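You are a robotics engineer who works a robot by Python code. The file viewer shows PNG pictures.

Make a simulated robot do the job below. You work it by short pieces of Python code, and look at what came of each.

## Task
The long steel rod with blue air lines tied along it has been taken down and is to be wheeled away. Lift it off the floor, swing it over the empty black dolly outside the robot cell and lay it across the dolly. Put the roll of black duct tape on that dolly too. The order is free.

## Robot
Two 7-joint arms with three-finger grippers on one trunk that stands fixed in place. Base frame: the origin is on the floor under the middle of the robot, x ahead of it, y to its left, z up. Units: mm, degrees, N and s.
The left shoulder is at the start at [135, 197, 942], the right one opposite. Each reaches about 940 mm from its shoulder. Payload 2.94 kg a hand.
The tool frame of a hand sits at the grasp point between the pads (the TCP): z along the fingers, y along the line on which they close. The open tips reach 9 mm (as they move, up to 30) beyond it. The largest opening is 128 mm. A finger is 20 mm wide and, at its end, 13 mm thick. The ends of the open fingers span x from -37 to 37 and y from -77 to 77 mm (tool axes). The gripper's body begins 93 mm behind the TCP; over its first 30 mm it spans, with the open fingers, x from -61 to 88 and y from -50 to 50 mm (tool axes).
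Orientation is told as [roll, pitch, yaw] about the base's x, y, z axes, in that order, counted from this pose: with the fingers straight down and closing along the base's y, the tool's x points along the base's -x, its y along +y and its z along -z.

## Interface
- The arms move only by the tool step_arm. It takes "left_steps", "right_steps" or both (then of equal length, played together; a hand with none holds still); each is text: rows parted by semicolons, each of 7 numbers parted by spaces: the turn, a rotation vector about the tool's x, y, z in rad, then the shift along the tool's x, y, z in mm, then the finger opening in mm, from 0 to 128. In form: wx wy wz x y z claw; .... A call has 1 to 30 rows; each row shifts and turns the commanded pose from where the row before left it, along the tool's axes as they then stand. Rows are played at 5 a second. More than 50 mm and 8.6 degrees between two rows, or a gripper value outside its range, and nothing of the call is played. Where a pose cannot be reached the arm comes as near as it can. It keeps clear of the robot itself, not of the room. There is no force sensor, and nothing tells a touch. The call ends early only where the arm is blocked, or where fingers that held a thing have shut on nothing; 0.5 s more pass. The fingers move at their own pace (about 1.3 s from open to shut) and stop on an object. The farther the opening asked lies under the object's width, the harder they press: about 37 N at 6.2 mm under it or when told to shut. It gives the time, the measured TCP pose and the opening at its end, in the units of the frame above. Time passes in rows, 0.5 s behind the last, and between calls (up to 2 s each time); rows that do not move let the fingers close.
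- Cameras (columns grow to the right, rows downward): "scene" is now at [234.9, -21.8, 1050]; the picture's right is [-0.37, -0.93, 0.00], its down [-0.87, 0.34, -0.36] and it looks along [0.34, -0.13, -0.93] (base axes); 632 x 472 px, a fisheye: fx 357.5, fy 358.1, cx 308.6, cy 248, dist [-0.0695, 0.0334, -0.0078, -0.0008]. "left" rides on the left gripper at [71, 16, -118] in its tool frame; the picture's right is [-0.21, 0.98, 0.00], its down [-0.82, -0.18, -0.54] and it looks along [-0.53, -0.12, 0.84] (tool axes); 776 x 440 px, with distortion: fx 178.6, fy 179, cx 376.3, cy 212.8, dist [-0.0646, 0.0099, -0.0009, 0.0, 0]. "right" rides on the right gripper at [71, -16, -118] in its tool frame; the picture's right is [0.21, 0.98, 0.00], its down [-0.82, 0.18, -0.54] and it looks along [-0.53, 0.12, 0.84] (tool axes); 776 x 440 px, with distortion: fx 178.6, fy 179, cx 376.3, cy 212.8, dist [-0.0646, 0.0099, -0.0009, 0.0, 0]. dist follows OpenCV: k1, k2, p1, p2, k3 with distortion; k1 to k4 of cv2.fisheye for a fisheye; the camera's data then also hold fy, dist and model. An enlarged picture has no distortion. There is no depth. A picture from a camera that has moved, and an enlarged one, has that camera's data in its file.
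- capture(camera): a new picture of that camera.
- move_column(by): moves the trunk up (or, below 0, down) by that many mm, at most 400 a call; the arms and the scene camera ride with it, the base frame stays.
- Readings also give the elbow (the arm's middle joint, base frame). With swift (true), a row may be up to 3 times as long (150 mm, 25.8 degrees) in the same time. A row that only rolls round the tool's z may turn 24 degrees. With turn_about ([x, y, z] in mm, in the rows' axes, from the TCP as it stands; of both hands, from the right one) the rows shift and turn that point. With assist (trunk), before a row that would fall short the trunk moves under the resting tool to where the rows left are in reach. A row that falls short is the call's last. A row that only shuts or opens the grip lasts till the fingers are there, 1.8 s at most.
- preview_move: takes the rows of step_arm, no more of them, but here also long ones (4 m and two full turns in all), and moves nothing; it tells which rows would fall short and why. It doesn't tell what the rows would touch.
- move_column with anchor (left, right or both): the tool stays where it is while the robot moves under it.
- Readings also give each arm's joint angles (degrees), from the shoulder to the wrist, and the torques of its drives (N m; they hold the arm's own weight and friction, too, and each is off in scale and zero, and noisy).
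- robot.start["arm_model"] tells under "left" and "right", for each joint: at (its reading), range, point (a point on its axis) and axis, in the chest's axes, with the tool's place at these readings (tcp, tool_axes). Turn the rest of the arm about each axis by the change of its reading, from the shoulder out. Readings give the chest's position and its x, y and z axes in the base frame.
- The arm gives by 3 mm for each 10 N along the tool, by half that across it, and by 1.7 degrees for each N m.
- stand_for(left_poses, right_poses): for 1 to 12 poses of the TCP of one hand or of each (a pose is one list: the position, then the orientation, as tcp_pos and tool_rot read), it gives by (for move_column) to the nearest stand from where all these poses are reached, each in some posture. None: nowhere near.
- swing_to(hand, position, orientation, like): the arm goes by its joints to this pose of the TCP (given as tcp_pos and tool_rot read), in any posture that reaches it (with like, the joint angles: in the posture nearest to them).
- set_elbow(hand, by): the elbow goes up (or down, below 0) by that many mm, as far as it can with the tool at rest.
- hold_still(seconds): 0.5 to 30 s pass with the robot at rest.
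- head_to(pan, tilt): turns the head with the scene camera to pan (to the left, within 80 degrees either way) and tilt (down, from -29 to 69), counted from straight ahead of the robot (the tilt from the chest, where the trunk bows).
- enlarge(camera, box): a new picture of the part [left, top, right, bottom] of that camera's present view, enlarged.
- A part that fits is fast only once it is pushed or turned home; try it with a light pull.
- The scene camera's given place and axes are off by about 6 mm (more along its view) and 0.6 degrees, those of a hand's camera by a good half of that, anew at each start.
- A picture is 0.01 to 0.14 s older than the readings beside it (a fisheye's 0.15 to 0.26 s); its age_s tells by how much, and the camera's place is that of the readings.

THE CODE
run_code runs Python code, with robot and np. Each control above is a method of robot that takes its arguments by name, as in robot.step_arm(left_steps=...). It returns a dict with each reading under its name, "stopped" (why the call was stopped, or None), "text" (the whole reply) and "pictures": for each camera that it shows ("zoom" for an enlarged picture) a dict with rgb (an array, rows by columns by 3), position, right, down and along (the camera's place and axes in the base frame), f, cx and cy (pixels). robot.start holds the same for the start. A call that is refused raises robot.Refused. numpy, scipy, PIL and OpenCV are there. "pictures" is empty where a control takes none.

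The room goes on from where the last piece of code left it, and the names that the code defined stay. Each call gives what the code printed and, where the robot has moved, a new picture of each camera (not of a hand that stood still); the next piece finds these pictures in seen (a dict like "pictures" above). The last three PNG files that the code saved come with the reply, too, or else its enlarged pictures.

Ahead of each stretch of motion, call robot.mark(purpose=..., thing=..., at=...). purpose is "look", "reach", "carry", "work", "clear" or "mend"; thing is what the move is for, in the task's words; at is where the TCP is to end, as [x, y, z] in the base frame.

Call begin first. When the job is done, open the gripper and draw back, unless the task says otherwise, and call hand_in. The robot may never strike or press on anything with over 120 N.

Request:
begin()

```text
The code runs in /workdir/runs/start0.
time: 0.0
left_tcp_pos: [412.9, -11.7, 353.7]
left_tool_rot: [-0.1, 0.0, 0.0]
left_gripper_width: 127.8
left_joint angles: [37.6, 0.5, -21.4, 100.9, -5.6, -97.4, 30.7]
left_joint torques: [10.24, -4.08, -1.54, 13.38, -0.11, -0.08, 0.01]
left_elbow: [125.2, 161.6, 578.3]
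right_tcp_pos: [299.8, -285.3, 341.1]
right_tool_rot: [0.0, 0.0, 0.0]
right_gripper_width: 128.0
right_joint angles: [9.2, 16.5, 6.4, 118.2, 15.7, -86.0, 4.6]
right_joint torques: [-1.91, 7.42, 2.61, 11.6, 0.15, 0.01, 0.05]
right_elbow: [-34.5, -300.9, 633.8]
trunk travel left (down, up): [-165.0, 383.0]
chest position: [109.0, 0.9, 960.3]
chest axes: [[0.7467, 0.0, -0.6651], [0.0, 1.0, 0.0], [0.6651, 0.0, 0.7467]]
head pan, tilt: [-21.7, 68.8]
at 0 s; pictures: scene, right, left
```

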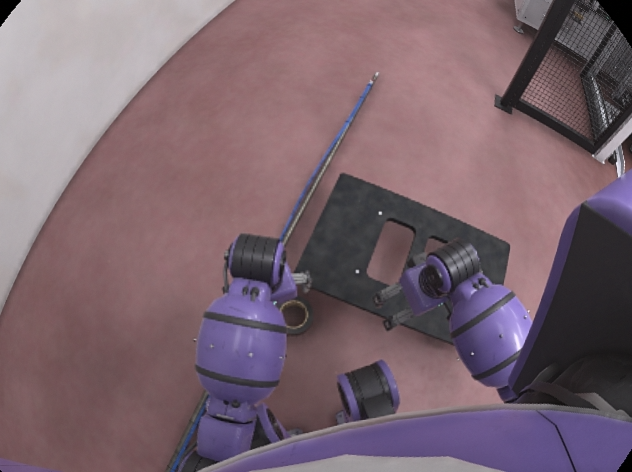

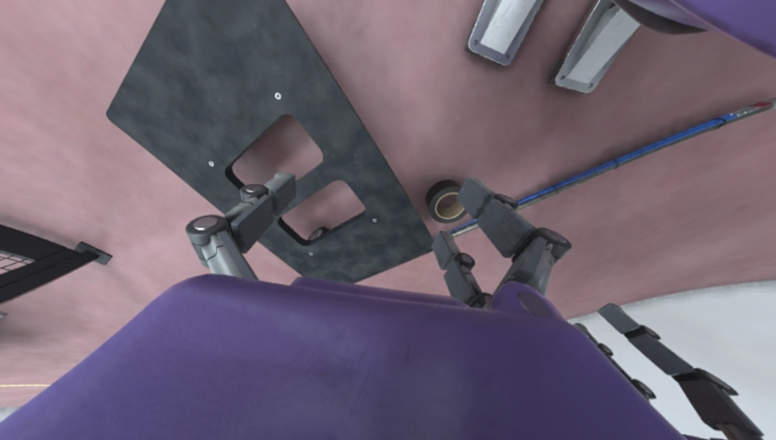

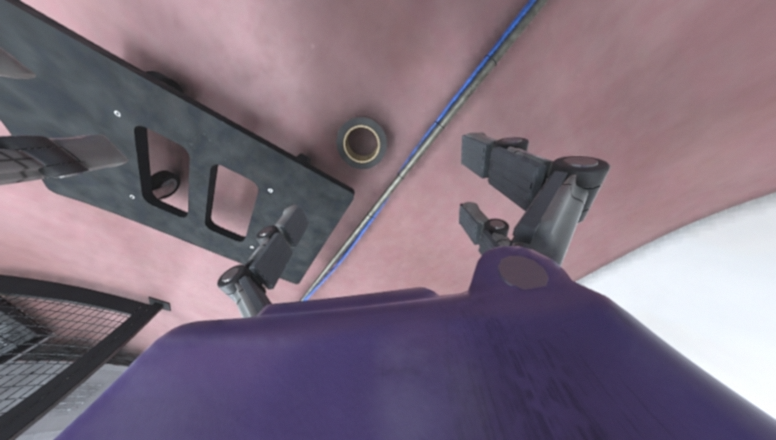

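```python
import cv2, json
from PIL import Image
S=robot.start
print(S.keys())
for k,p in S['pictures'].items():
    print(k,{a:(b if a!='rgb' else b.shape) for a,b in p.items()})
print(S['arm_model'])
for k,p in S['pictures'].items():
    Image.fromarray(p['rgb']).resize((p['rgb'].shape[1]*2,p['rgb'].shape[0]*2),Image.LANCZOS).save(f's0_{k}.png')
```

```text
dict_keys(['stopped', 'text', 'time', 'left_tcp_pos', 'left_tool_rot', 'left_gripper_width', 'left_joint angles', 'left_joint torques', 'left_elbow', 'right_tcp_pos', 'right_tool_rot', 'right_gripper_width', 'right_joint angles', 'right_joint torques', 'right_elbow', 'trunk travel left (down, up)', 'chest position', 'chest axes', 'head pan, tilt', 'pictures', 'arm_model'])
scene {'position': array([ 234.9,  -21.8, 1050. ]), 'right': array([-0.3695, -0.9292,  0.    ]), 'down': array([-0.8661,  0.3444, -0.3624]), 'along': array([ 0.3367, -0.1339, -0.932 ]), 'f': 357.5, 'cx': 308.6, 'cy': 248.0, 'fy': 358.1, 'dist': array([-0.0695,  0.0334, -0.0078, -0.0008]), 'model': 'fisheye', 'age_s': 0.219, 'rgb': (472, 632, 3)}
right {'position': array([ 227.8, -298.4,  460. ]), 'right': array([-2.148e-01,  9.766e-01,  4.000e-04]), 'down': array([0.8218, 0.1804, 0.5403]), 'along': array([ 0.5277,  0.1165, -0.8414]), 'f': 178.6, 'cx': 376.3, 'cy': 212.8, 'fy': 179.0, 'dist': array([-0.0646,  0.0099, -0.0009,  0.    ,  0.    ]), 'model': 'radial', 'age_s': 0.023, 'rgb': (440, 776, 3)}
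left {'position': array([341.2,   3.6, 472.3]), 'right': array([2.158e-01, 9.764e-01, 4.000e-04]), 'down': array([ 0.822 , -0.1819,  0.5397]), 'along': array([ 0.527 , -0.1161, -0.8418]), 'f': 178.6, 'cx': 376.3, 'cy': 212.8, 'fy': 179.0, 'dist': array([-0.0646,  0.0099, -0.0009,  0.    ,  0.    ]), 'model': 'radial', 'age_s': 0.018, 'rgb': (440, 776, 3)}
{'left': {'at': [37.58, 0.47, -21.37, 100.93, -5.61, -97.43, 30.73], 'range': [[-66.0, 170.0], [-23.0, 147.0], [-147.0, 147.0], [2.0, 144.0], [-164.0, 164.0], [-115.0, 115.0], [-172.0, 172.0]], 'point': [[20.0, 125.6, 0.0], [33.1, 197.3, 4.3], [96.9, 191.7, -84.2], [266.8, 162.5, -274.4], [348.0, 103.3, -224.9], [473.9, -12.5, -73.4], [510.5, -12.4, -114.5]], 'axis': [[0.0, -0.9553, -0.2955], [0.7925, -0.1802, 0.5826], [-0.5841, 0.0505, 0.8101], [-0.4521, -0.8491, -0.2731], [-0.5511, 0.5067, -0.663], [-0.3815, -0.8596, -0.3399], [-0.6647, -0.0004, 0.7471]], 'slides': [False, False, False, False, False, False, False], 'tcp': [632.1, -12.4, -251.2], 'tool_axes': [[-0.7471, -0.0001, -0.6647], [-0.0003, 1.0, 0.0003], [0.6647, 0.0004, -0.7471]]}, 'right': {'at': [9.22, 16.54, 6.42, 118.2, 15.72, -86.02, 4.57], 'range': [[-66.0, 170.0], [-23.0, 147.0], [-147.0, 147.0], [2.0, 144.0], [-164.0, 164.0], [-115.0, 115.0], [-172.0, 172.0]], 'point': [[20.0, -125.6, 0.0], [23.5, -198.5, 0.3], [41.0, -229.2, -103.1], [112.5, -302.6, -338.4], [216.2, -302.7, -296.2], [396.4, -284.5, -157.0], [433.0, -284.5, -198.1]], 'axis': [[0.0, -0.9553, 0.2955], [-0.9871, -0.0474, -0.1531], [0.1603, -0.2809, -0.9462], [-0.1086, -0.9578, 0.266], [0.7888, 0.0798, 0.6094], [0.0594, -0.9968, 0.0536], [0.665, -0.0005, -0.7469]], 'slides': [False, False, False, False, False, False, False], 'tcp': [554.7, -284.6, -334.8], 'tool_axes': [[-0.7469, -0.0003,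 -0.665], [0.0001, 1.0, -0.0006], [0.665, -0.0005, -0.7469]]}}
at 0 s; pictures: s0_scene.png, s0_right.png, s0_left.png
```

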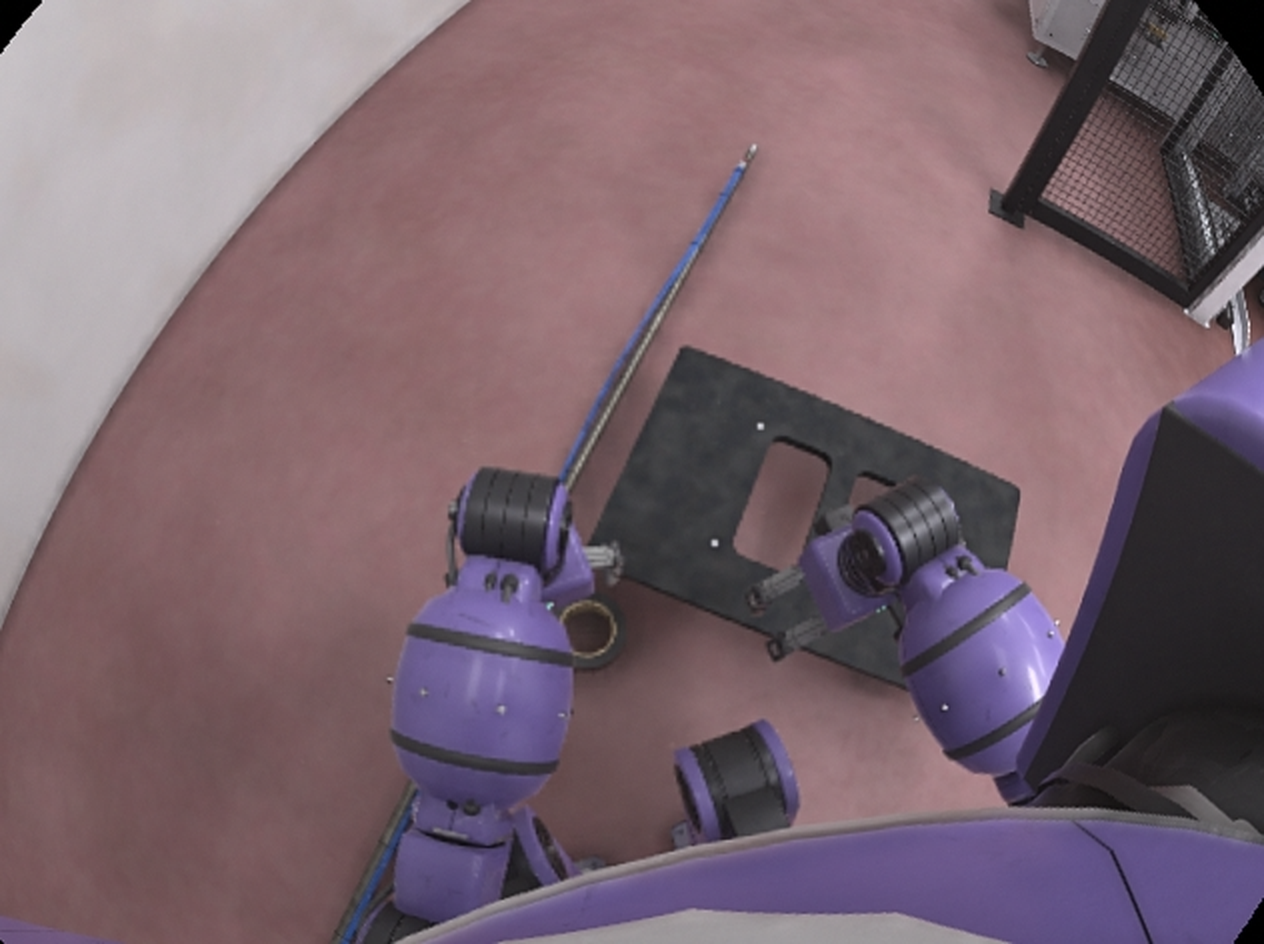

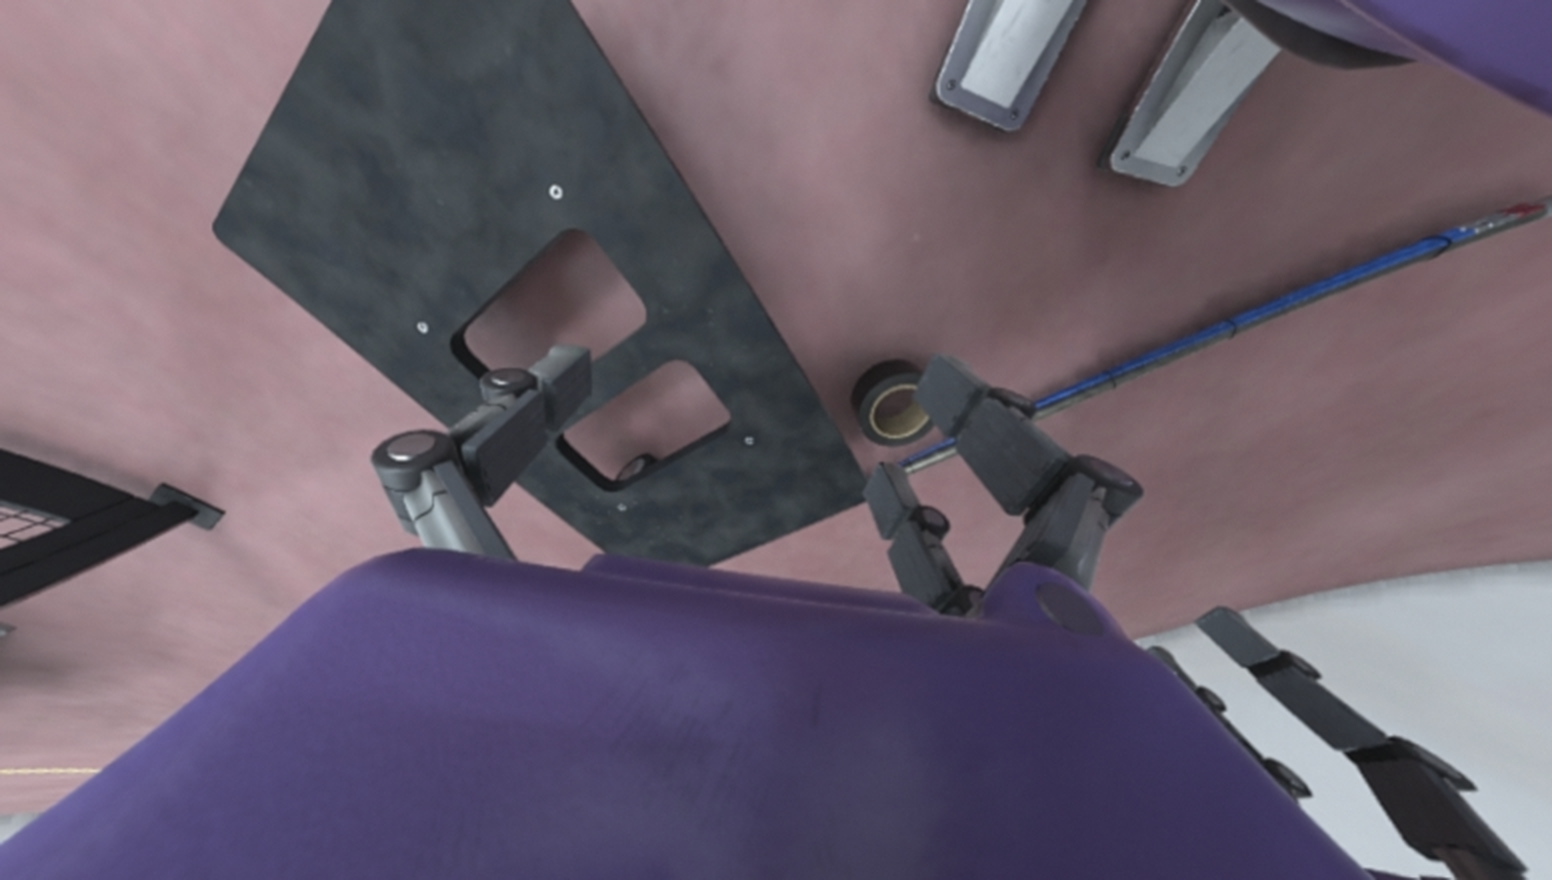

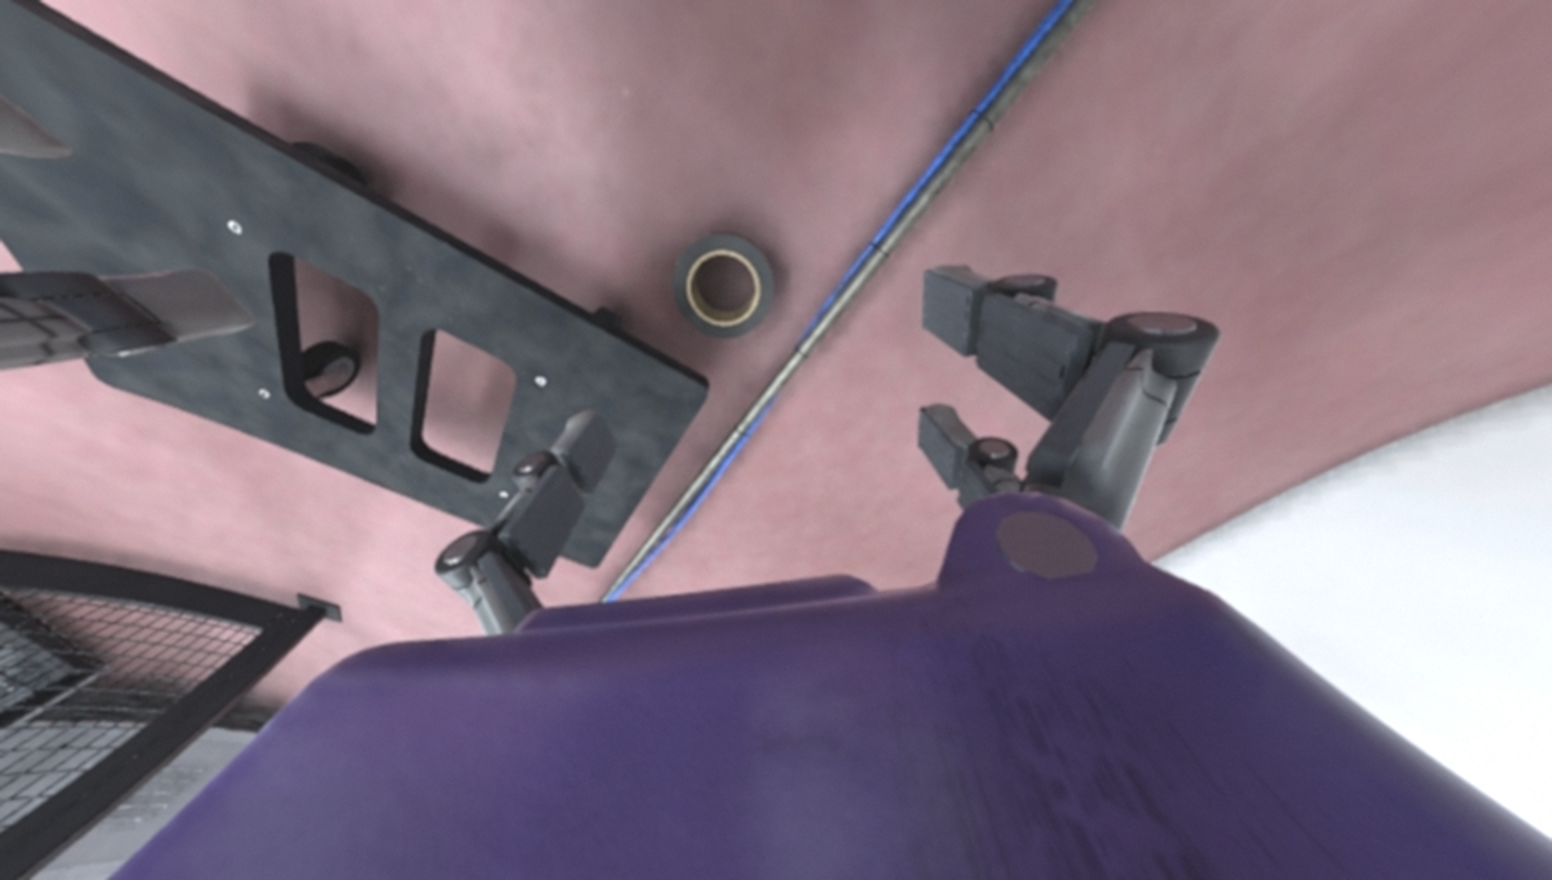

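```python
from scipy.spatial.transform import Rotation as Rot
def KD(p):
    K=np.array([[p['f'],0,p['cx']],[0,p.get('fy',p['f']),p['cy']],[0,0,1.]])
    return K,p.get('dist'),p.get('model')
def Rc(p): return np.stack([p['right'],p['down'],p['along']],1)
def ray(p,u,v):
    K,D,m=KD(p); pt=np.array([[[u,v]]],float)
    if m=='fisheye': n=cv2.fisheye.undistortPoints(pt,K,np.array(D,float))[0,0]
    elif D is not None: n=cv2.undistortPointsIter(pt,K,np.array(D,float),None,None,(cv2.TERM_CRITERIA_COUNT,100,0))[0,0]
    else: n=np.array([(u-K[0,2])/K[0,0],(v-K[1,2])/K[1,1]])
    d=Rc(p)@np.array([n[0],n[1],1]); return d/np.linalg.norm(d)
def onz(p,u,v,z=0):
    d=ray(p,u,v); o=np.array(p['position']); return o+d*(z-o[2])/d[2]
def proj(p,P):
    P=np.atleast_2d(P).astype(float); c=(P-np.array(p['position']))@Rc(p); K,D,m=KD(p)
    x=c[:,0]/c[:,2]; y=c[:,1]/c[:,2]; r=np.hypot(x,y)
    if m=='fisheye':
        rr=np.hypot(c[:,0],c[:,1]); th=np.arctan2(rr,c[:,2]); td=th*(1+D[0]*th**2+D[1]*th**4+D[2]*th**6+D[3]*th**8)
        x=c[:,0]/np.maximum(rr,1e-9)*td; y=c[:,1]/np.maximum(rr,1e-9)*td; bad=th>1.35
    elif D is not None:
        k=1+D[0]*r**2+D[1]*r**4+D[4]*r**6
        x,y=x*k+2*D[2]*x*y+D[3]*(r*r+2*x*x), y*k+D[2]*(r*r+2*y*y)+2*D[3]*x*y; bad=(c[:,2]<=0)|(r>4)
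    else: bad=c[:,2]<=0
    uv=np.stack([x*K[0,0]+K[0,2],y*K[1,1]+K[1,2]],1); uv[bad]=-1e4
    return uv
def tri(obs):
    A=np.zeros((3,3));b=np.zeros(3)
    for p,u,v in obs:
        d=ray(p,u,v);M=np.eye(3)-np.outer(d,d);A+=M;b+=M@np.array(p['position'])
    X=np.linalg.solve(A,b)
    return X,[float(np.linalg.norm(np.cross(X-p['position'],ray(p,u,v)))) for p,u,v in obs]
def ortho(p,z,x0,x1,y0,y1,s,name=None,grid=100):
    xs=np.arange(x1,x0,-s);ys=np.arange(y1,y0,-s)
    X,Y=np.meshgrid(xs,ys,indexing='ij')
    uv=proj(p,np.stack([X.ravel(),Y.ravel(),np.full(X.size,z)],1)).astype(np.float32)
    im=cv2.remap(p['rgb'],uv[:,0].reshape(X.shape),uv[:,1].reshape(X.shape),cv2.INTER_CUBIC)
    if grid:
        ov=im.copy()
        for gx in range(int(np.ceil(x0/grid))*grid,int(x1),grid):
            r=int((x1-gx)/s);cv2.line(ov,(0,r),(im.shape[1],r),(255,255,0),1);cv2.putText(im,str(gx),(0,r-2),0,0.4,(255,255,255),1);cv2.putText(ov,str(gx),(0,r-2),0,0.4,(255,255,255),1)
        for gy in range(int(np.ceil(y0/grid))*grid,int(y1),grid):
            c=int((y1-gy)/s);cv2.line(ov,(c,0),(c,im.shape[0]),(255,255,0),1);cv2.putText(im,str(gy),(c+1,10),0,0.4,(255,255,255),1);cv2.putText(ov,str(gy),(c+1,10),0,0.4,(255,255,255),1)
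        im=cv2.addWeighted(im,0.75,ov,0.25,0)
    if name: Image.fromarray(im).save(name)
    return im
P0=S['pictures']
for k in P0: ortho(P0[k],0,-700,1600,-1400,1100,2.0,f'o_{k}.png')
sc,R,L=P0['scene'],P0['right'],P0['left']
np.set_printoptions(precision=1,suppress=True)
print('screws')
print(tri([(sc,357,271.3),(R,374.5,220),(L,270,190.3)]))
print(tri([(sc,380,213),(R,311,253),(L,251.5,247)]))
print(tri([(R,277.7,95.5),(L,117,113.3)]))
print(tri([(R,211,163.3),(L,132,196.7)]))
```

```text
screws
(array([ 452.3, -252.1,  132.7]), [3.1626214121994556, 0.8736165780498553, 3.066482752996504])
(array([ 588.5, -389.8,  134. ]), [3.117242409052317, 1.151349116098107, 2.1303513846035376])
(array([ 249.3, -449.2,  137.7]), [2.3460792626617004, 2.3460792626616054])
(array([ 386.9, -584.6,  139. ]), [0.9481150535071889, 0.9481150535071441])
at 0 s; pictures: o_scene.png, o_right.png, o_left.png
```

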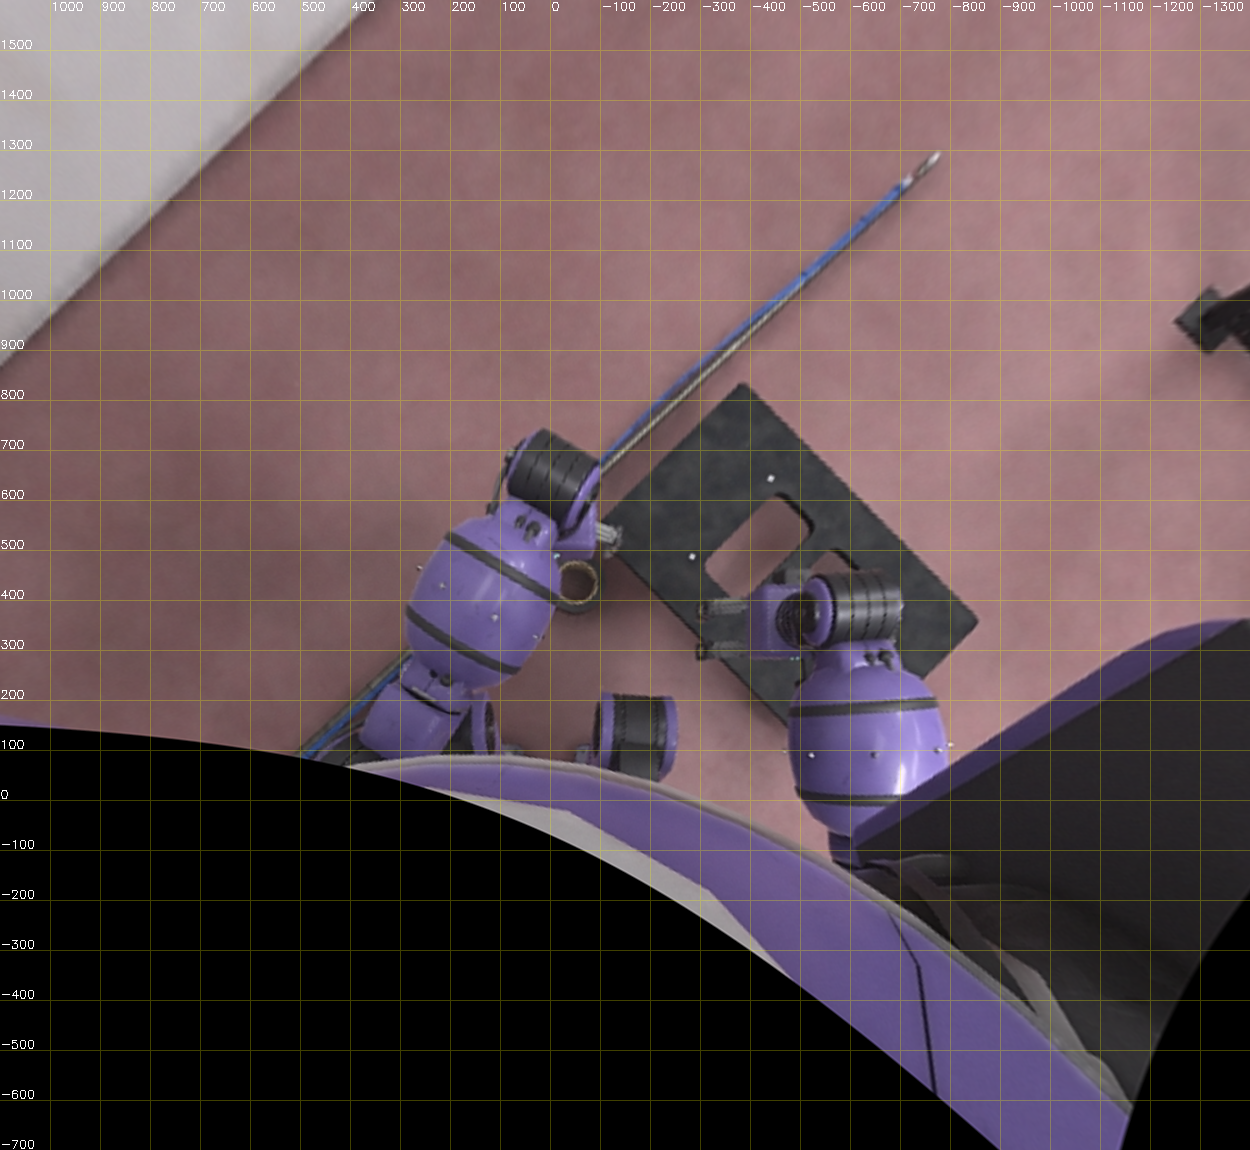

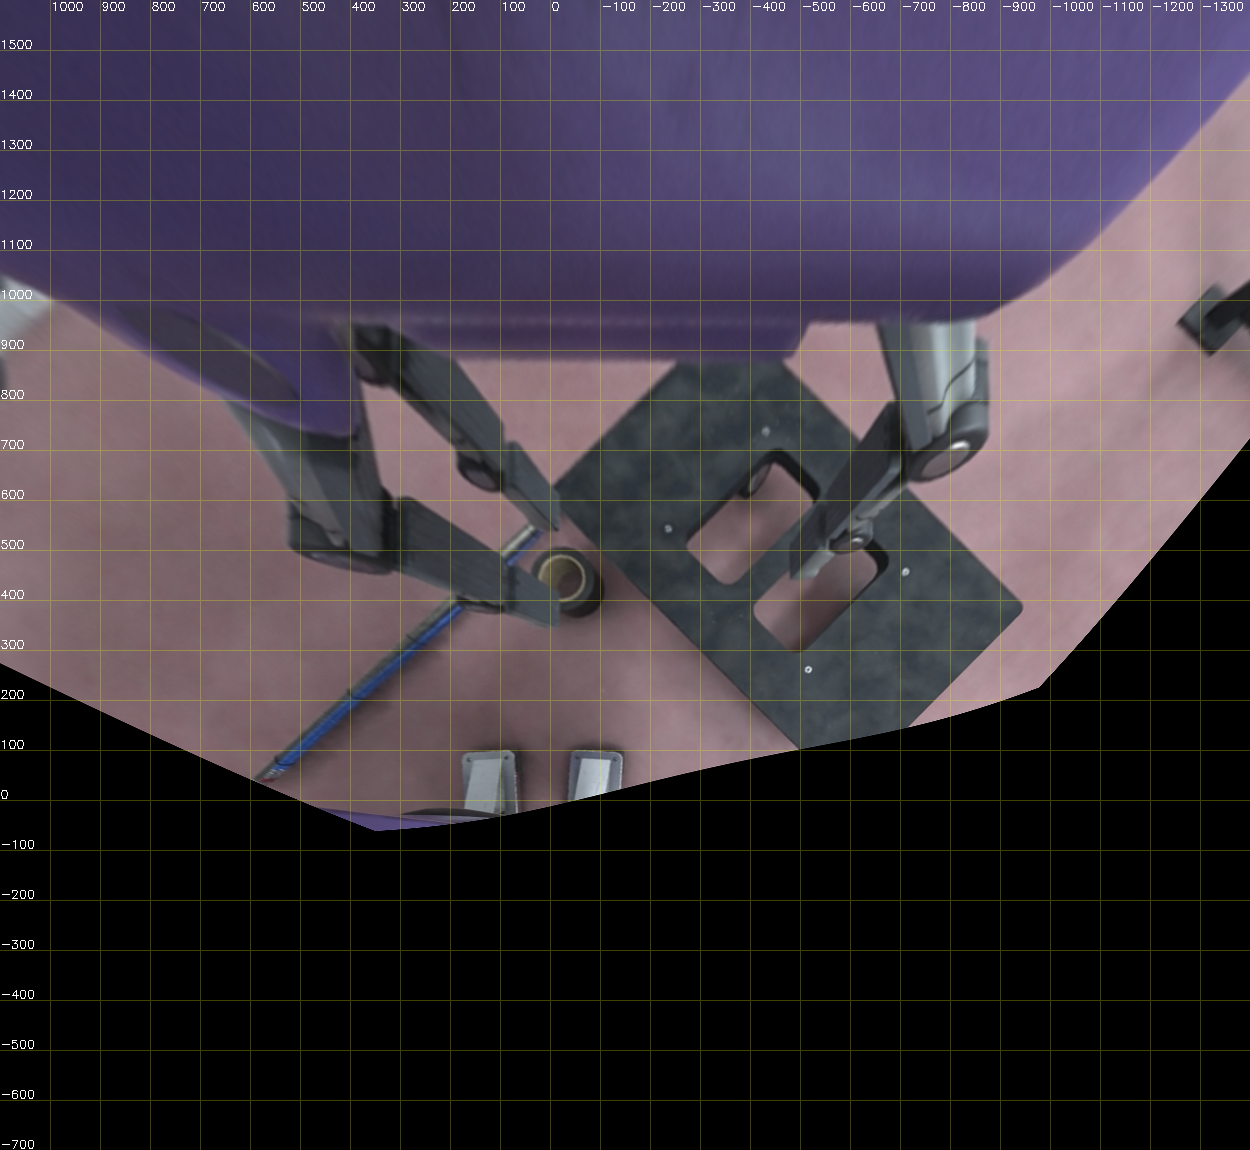

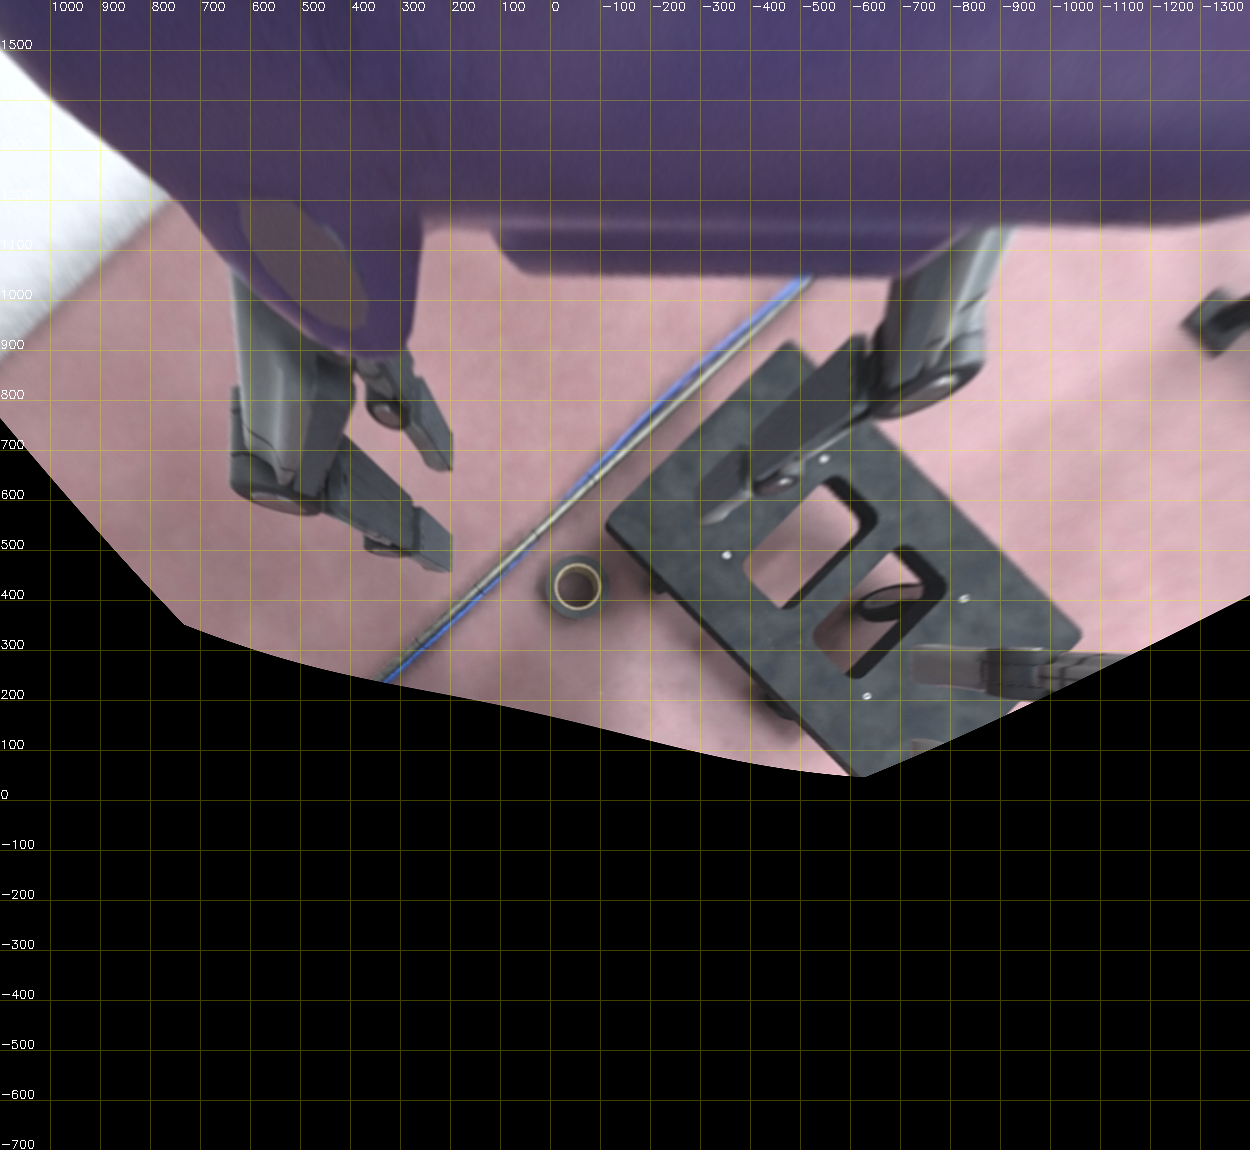

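```python
z1=robot.enlarge(camera='right',box=[680,70,776,150])['pictures']['zoom']
z2=robot.enlarge(camera='scene',box=[320,55,410,145])['pictures']['zoom']
z3=robot.enlarge(camera='left',box=[300,110,470,280])['pictures']['zoom']
for z in (z1,z2,z3): print({a:(b if a!='rgb' else b.shape) for a,b in z.items()})
```

```text
{'position': array([ 227.8, -298.4,  460. ]), 'right': array([-0.2,  1. ,  0. ]), 'down': array([0.8, 0.2, 0.5]), 'along': array([ 0.5,  0.1, -0.8]), 'f': 863.2, 'cx': -1436.3, 'cy': 755.8, 'age_s': 0.023, 'rgb': (443, 776, 3)}
{'position': array([ 234.9,  -21.8, 1050. ]), 'right': array([-0.4, -0.9,  0. ]), 'down': array([-0.9,  0.3, -0.4]), 'along': array([ 0.3, -0.1, -0.9]), 'f': 1868.7, 'cx': -27.7, 'cy': 1187.9, 'age_s': 0.219, 'rgb': (632, 632, 3)}
{'position': array([341.2,   3.6, 472.3]), 'right': array([0.2, 1. , 0. ]), 'down': array([ 0.8, -0.2,  0.5]), 'along': array([ 0.5, -0.1, -0.8]), 'f': 450.4, 'cx': 364.7, 'cy': 268.4, 'age_s': 0.018, 'rgb': (443, 776, 3)}
at 0 s; pictures: 002_zoom.png, 003_zoom.png, 004_zoom.png
```

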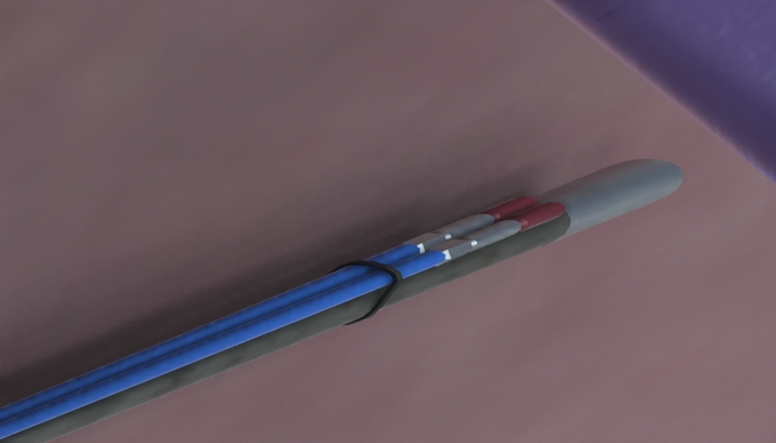

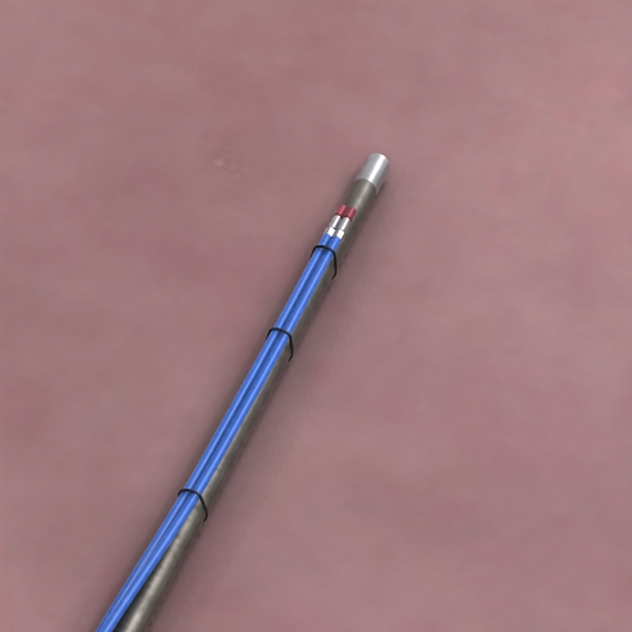

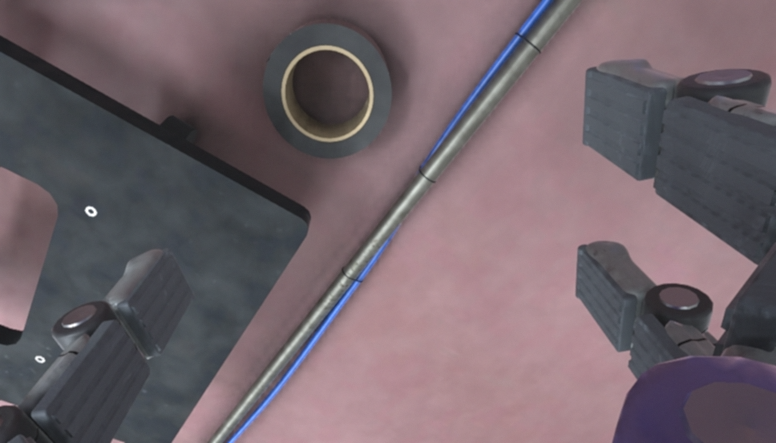

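```python
for z in (10,15,20):
    a=onz(z1,668,172,z);b=onz(z2,380,158,z)
    print(z,a,b,(a+b)/2,np.linalg.norm(a-b),np.degrees(np.arctan2(*(b-a)[[1,0]])))
    print('  mid pts',[onz(z3,u,v,z) for u,v in[(534,46),(428,175),(350,273),(222,436)]])
z4=robot.enlarge(camera='right',box=[410,160,510,250])['pictures']['zoom']
z5=robot.enlarge(camera='scene',box=[265,160,355,250])['pictures']['zoom']
z6=robot.enlarge(camera='scene',box=[255,270,345,360])['pictures']['zoom']
```

```text
10 [ 21.9 588.   10. ] [1276.5 -769.5   10. ] [649.2 -90.7  10. ] 1848.463834525235 -47.254444993257216
  mid pts [array([425.6, 145.7,  10. ]), array([528.7,  32.1,  10. ]), array([633.3, -79.2,  10. ]), array([ 892.5, -352. ,   10. ])]
15 [ 24.2 578.2  15. ] [1271.5 -765.9   15. ] [647.9 -93.9  15. ] 1833.6433195239547 -47.13674012399217
  mid pts [array([424.7, 144.2,  15. ]), array([526.7,  31.8,  15. ]), array([630.1, -78.3,  15. ]), array([ 886.5, -348.2,   15. ])]
20 [ 26.5 568.3  20. ] [1266.5 -762.3   20. ] [646.5 -97.   20. ] 1818.8306691460507 -47.01711755400687
  mid pts [array([423.7, 142.7,  20. ]), array([524.7,  31.5,  20. ]), array([627. , -77.4,  20. ]), array([ 880.6, -344.3,   20. ])]
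at 0 s; pictures: 005_zoom.png, 006_zoom.png, 007_zoom.png
```

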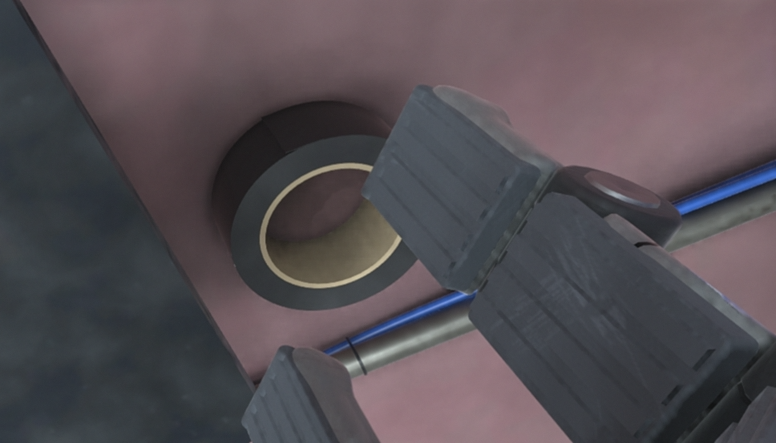

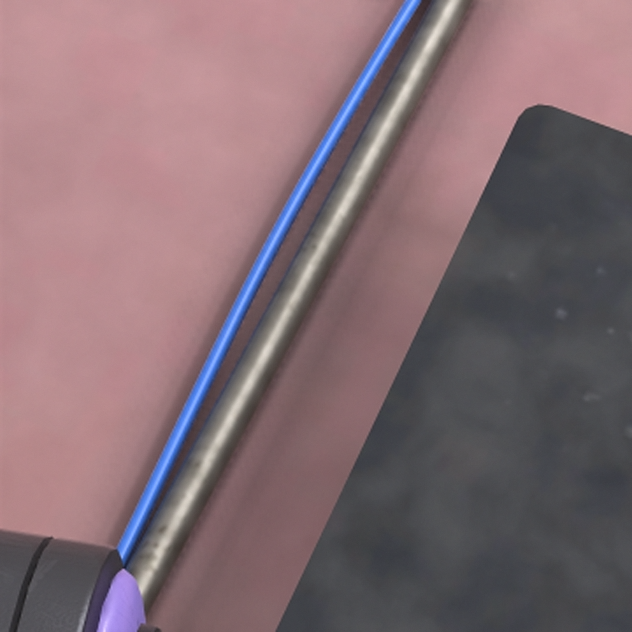

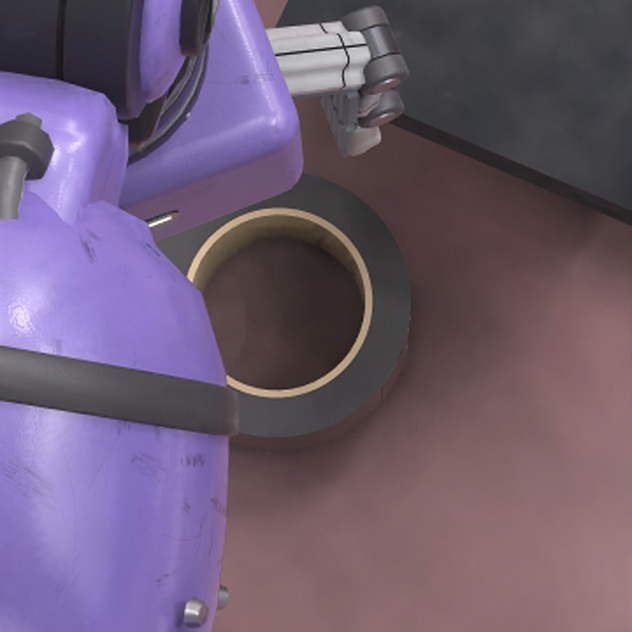

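```python
from scipy.optimize import least_squares
def circ(P):
    P=np.array(P)[:,:2];A=np.c_[2*P,np.ones(len(P))];s=np.linalg.lstsq(A,(P**2).sum(1),rcond=None)[0];return s[:2],2*np.sqrt(s[2]+s[0]**2+s[1]**2)
for h in (40,48,55):
    print(h)
    print(' L',circ([onz(z3,u,v,h) for u,v in[(284,92),(329,47),(372,93),(328,140)]]),circ([onz(z3,u,v,h) for u,v in[(263,90),(329,22),(392,90),(328,158)]]))
    print(' R',circ([onz(z4,u,v,h) for u,v in[(263,240),(310,286),(345,165),(385,258),(285,192)]]))
    print(' S',circ([onz(z6,u,v,h) for u,v in[(280,212),(369,300),(277,394),(193,272)]]),circ([onz(z6,u,v,h) for u,v in[(310,175),(411,300),(277,436),(380,216)]]))
a=ortho(sc,135,0,900,-900,0,1.0);b=ortho(R,135,0,900,-900,0,1.0);c=ortho(L,135,0,900,-900,0,1.0)
Image.fromarray(a).save('a.png');Image.fromarray(b).save('b.png');Image.fromarray(c).save('c.png')
print([onz(z5,u,v,12) for u,v in [(448,10),(330,228),(150,560)]])
print(onz(z5,285,282,12),onz(z5,315,298,12))
print(tri([(z3,428,175),(z4,358,360)]))
```

```text
40
 L (array([421.5, -48.2]), np.float64(80.76260196593327)) (array([420.8, -48.4]), np.float64(117.81971124287726))
 R (array([426.5, -44.4]), np.float64(80.99052945375891))
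 S (array([424.9, -52. ]), np.float64(77.86861130514811)) (array([424.9, -52.6]), np.float64(113.09446607490091))
48
 L (array([420. , -47.3]), np.float64(79.26803611877344)) (array([419.3, -47.5]), np.float64(115.63937885808993))
 R (array([422.8, -49.2]), np.float64(79.4478527023095))
 S (array([423.3, -51.8]), np.float64(77.25183022550777)) (array([423.4, -52.4]), np.float64(112.1986683238116))
55
 L (array([418.7, -46.4]), np.float64(77.96029100250554)) (array([418. , -46.6]), np.float64(113.73158802140631))
 R (array([419.4, -53.5]), np.float64(78.09801054478267))
 S (array([422. , -51.6]), np.float64(76.71214678082147)) (array([422.1, -52.2]), np.float64(111.41484529161424))
[array([ 895. , -364.2,   12. ]), array([ 796.5, -258. ,   12. ]), array([ 660.2, -110.9,   12. ])]
[ 776.1 -225.6   12. ] [ 762.2 -236.2   12. ]
(array([528. ,  31.1,  16.4]), [1.8801703231167348, 1.8801703231166158])
at 0 s; pictures: a.png, b.png, c.png
```

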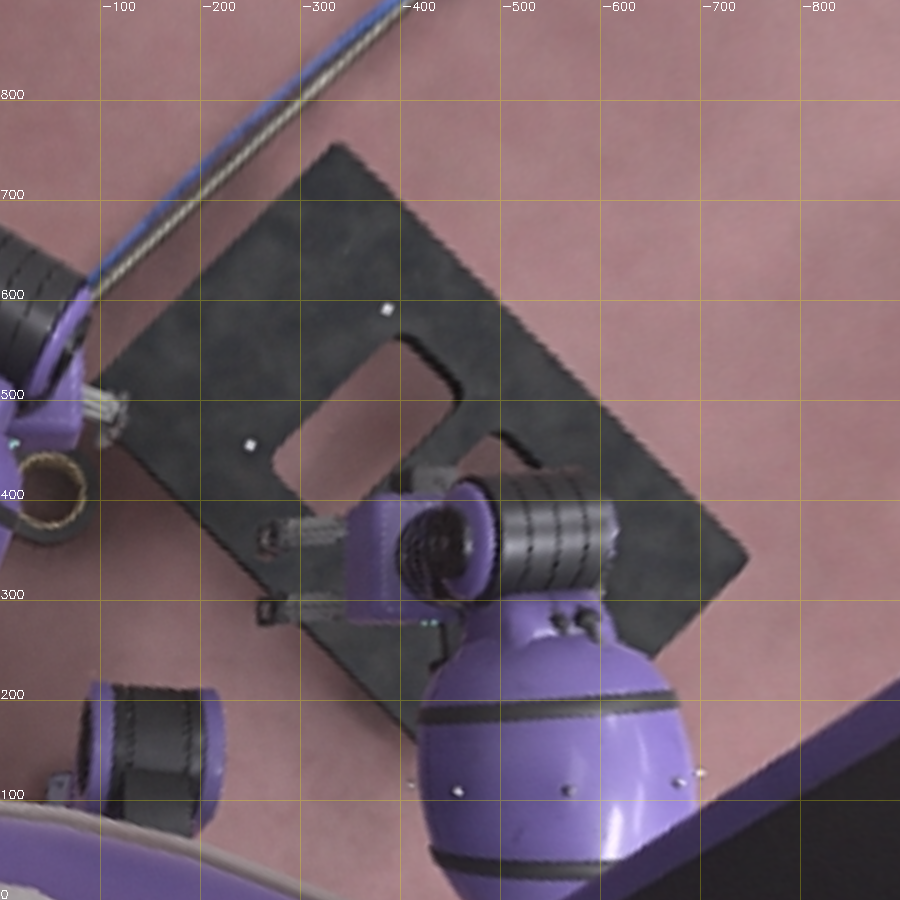

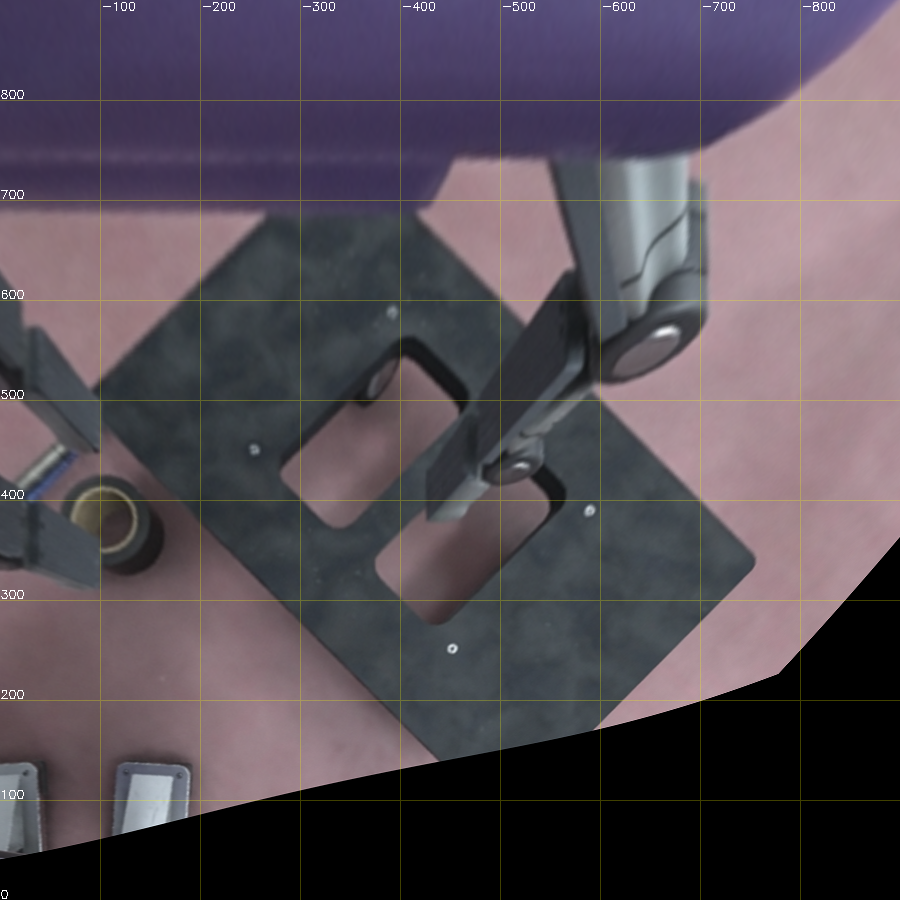

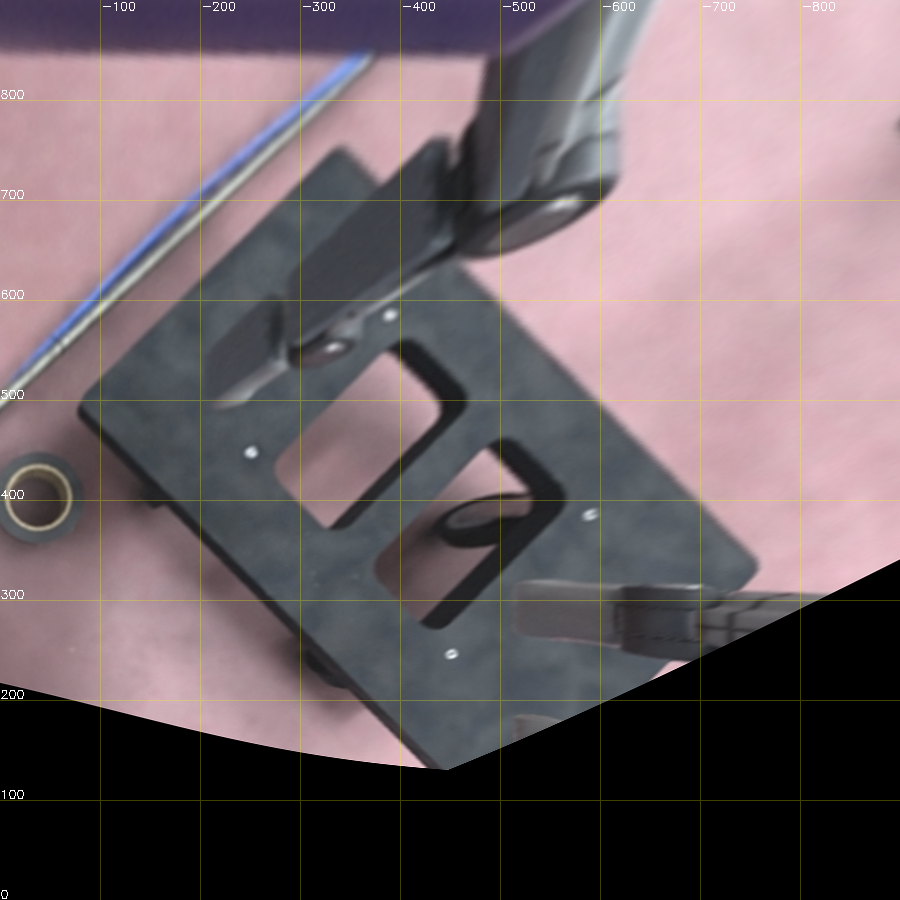

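```python
z7=robot.enlarge(camera='left',box=[325,180,415,250])['pictures']['zoom']
z8=robot.enlarge(camera='scene',box=[440,40,632,260])['pictures']['zoom']
z9=robot.enlarge(camera='right',box=[0,0,250,330])['pictures']['zoom']
print([onz(sc,u,v) for u,v in [(503,103),(598,160),(620,175),(570,210),(545,300)]])
for kw in [dict(right_poses=[[648,-93,30,0,0,-47]]),dict(left_poses=[[648,-93,30,0,0,-47]]),dict(left_poses=[[421,0,40,0,0,0]]),dict(left_poses=[[421,0,40,0,0,0],[568,-226,175,0,0,0]]),
  dict(right_poses=[[648,-93,30,0,0,-47],[648,-93,250,0,0,-47],[450,-390,250,0,0,-68],[450,-390,165,0,0,-68]]),
  dict(right_poses=[[648,-93,30,0,0,-47],[648,-93,250,0,0,-47],[450,-390,250,0,0,-68],[450,-390,165,0,0,-68]],left_poses=[[421,0,40,0,0,0],[568,-226,175,0,0,0]])]:
    print(kw,robot.stand_for(**kw)['text'])
```

```text
[array([  964.1, -1321.4,     0. ]), array([  513.5, -1754.5,     0. ]), array([  385.5, -1889.2,     0. ]), array([  361.4, -1282.2,     0. ]), array([ 108.9, -895.9,    0. ])]
{'right_poses': [[648, -93, 30, 0, 0, -47]]} by: None
{'left_poses': [[648, -93, 30, 0, 0, -47]]} by: None
{'left_poses': [[421, 0, 40, 0, 0, 0]]} by: -100.0
{'left_poses': [[421, 0, 40, 0, 0, 0], [568, -226, 175, 0, 0, 0]]} by: None
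{'right_poses': [[648, -93, 30, 0, 0, -47], [648, -93, 250, 0, 0, -47], [450, -390, 250, 0, 0, -68], [450, -390, 165, 0, 0, -68]]} by: None
{'right_poses': [[648, -93, 30, 0, 0, -47], [648, -93, 250, 0, 0, -47], [450, -390, 250, 0, 0, -68], [450, -390, 165, 0, 0, -68]], 'left_poses': [[421, 0, 40, 0, 0, 0], [568, -226, 175, 0, 0, 0]]} by: None
at 0 s; pictures: scene, 008_zoom.png, 009_zoom.png, 010_zoom.png
```

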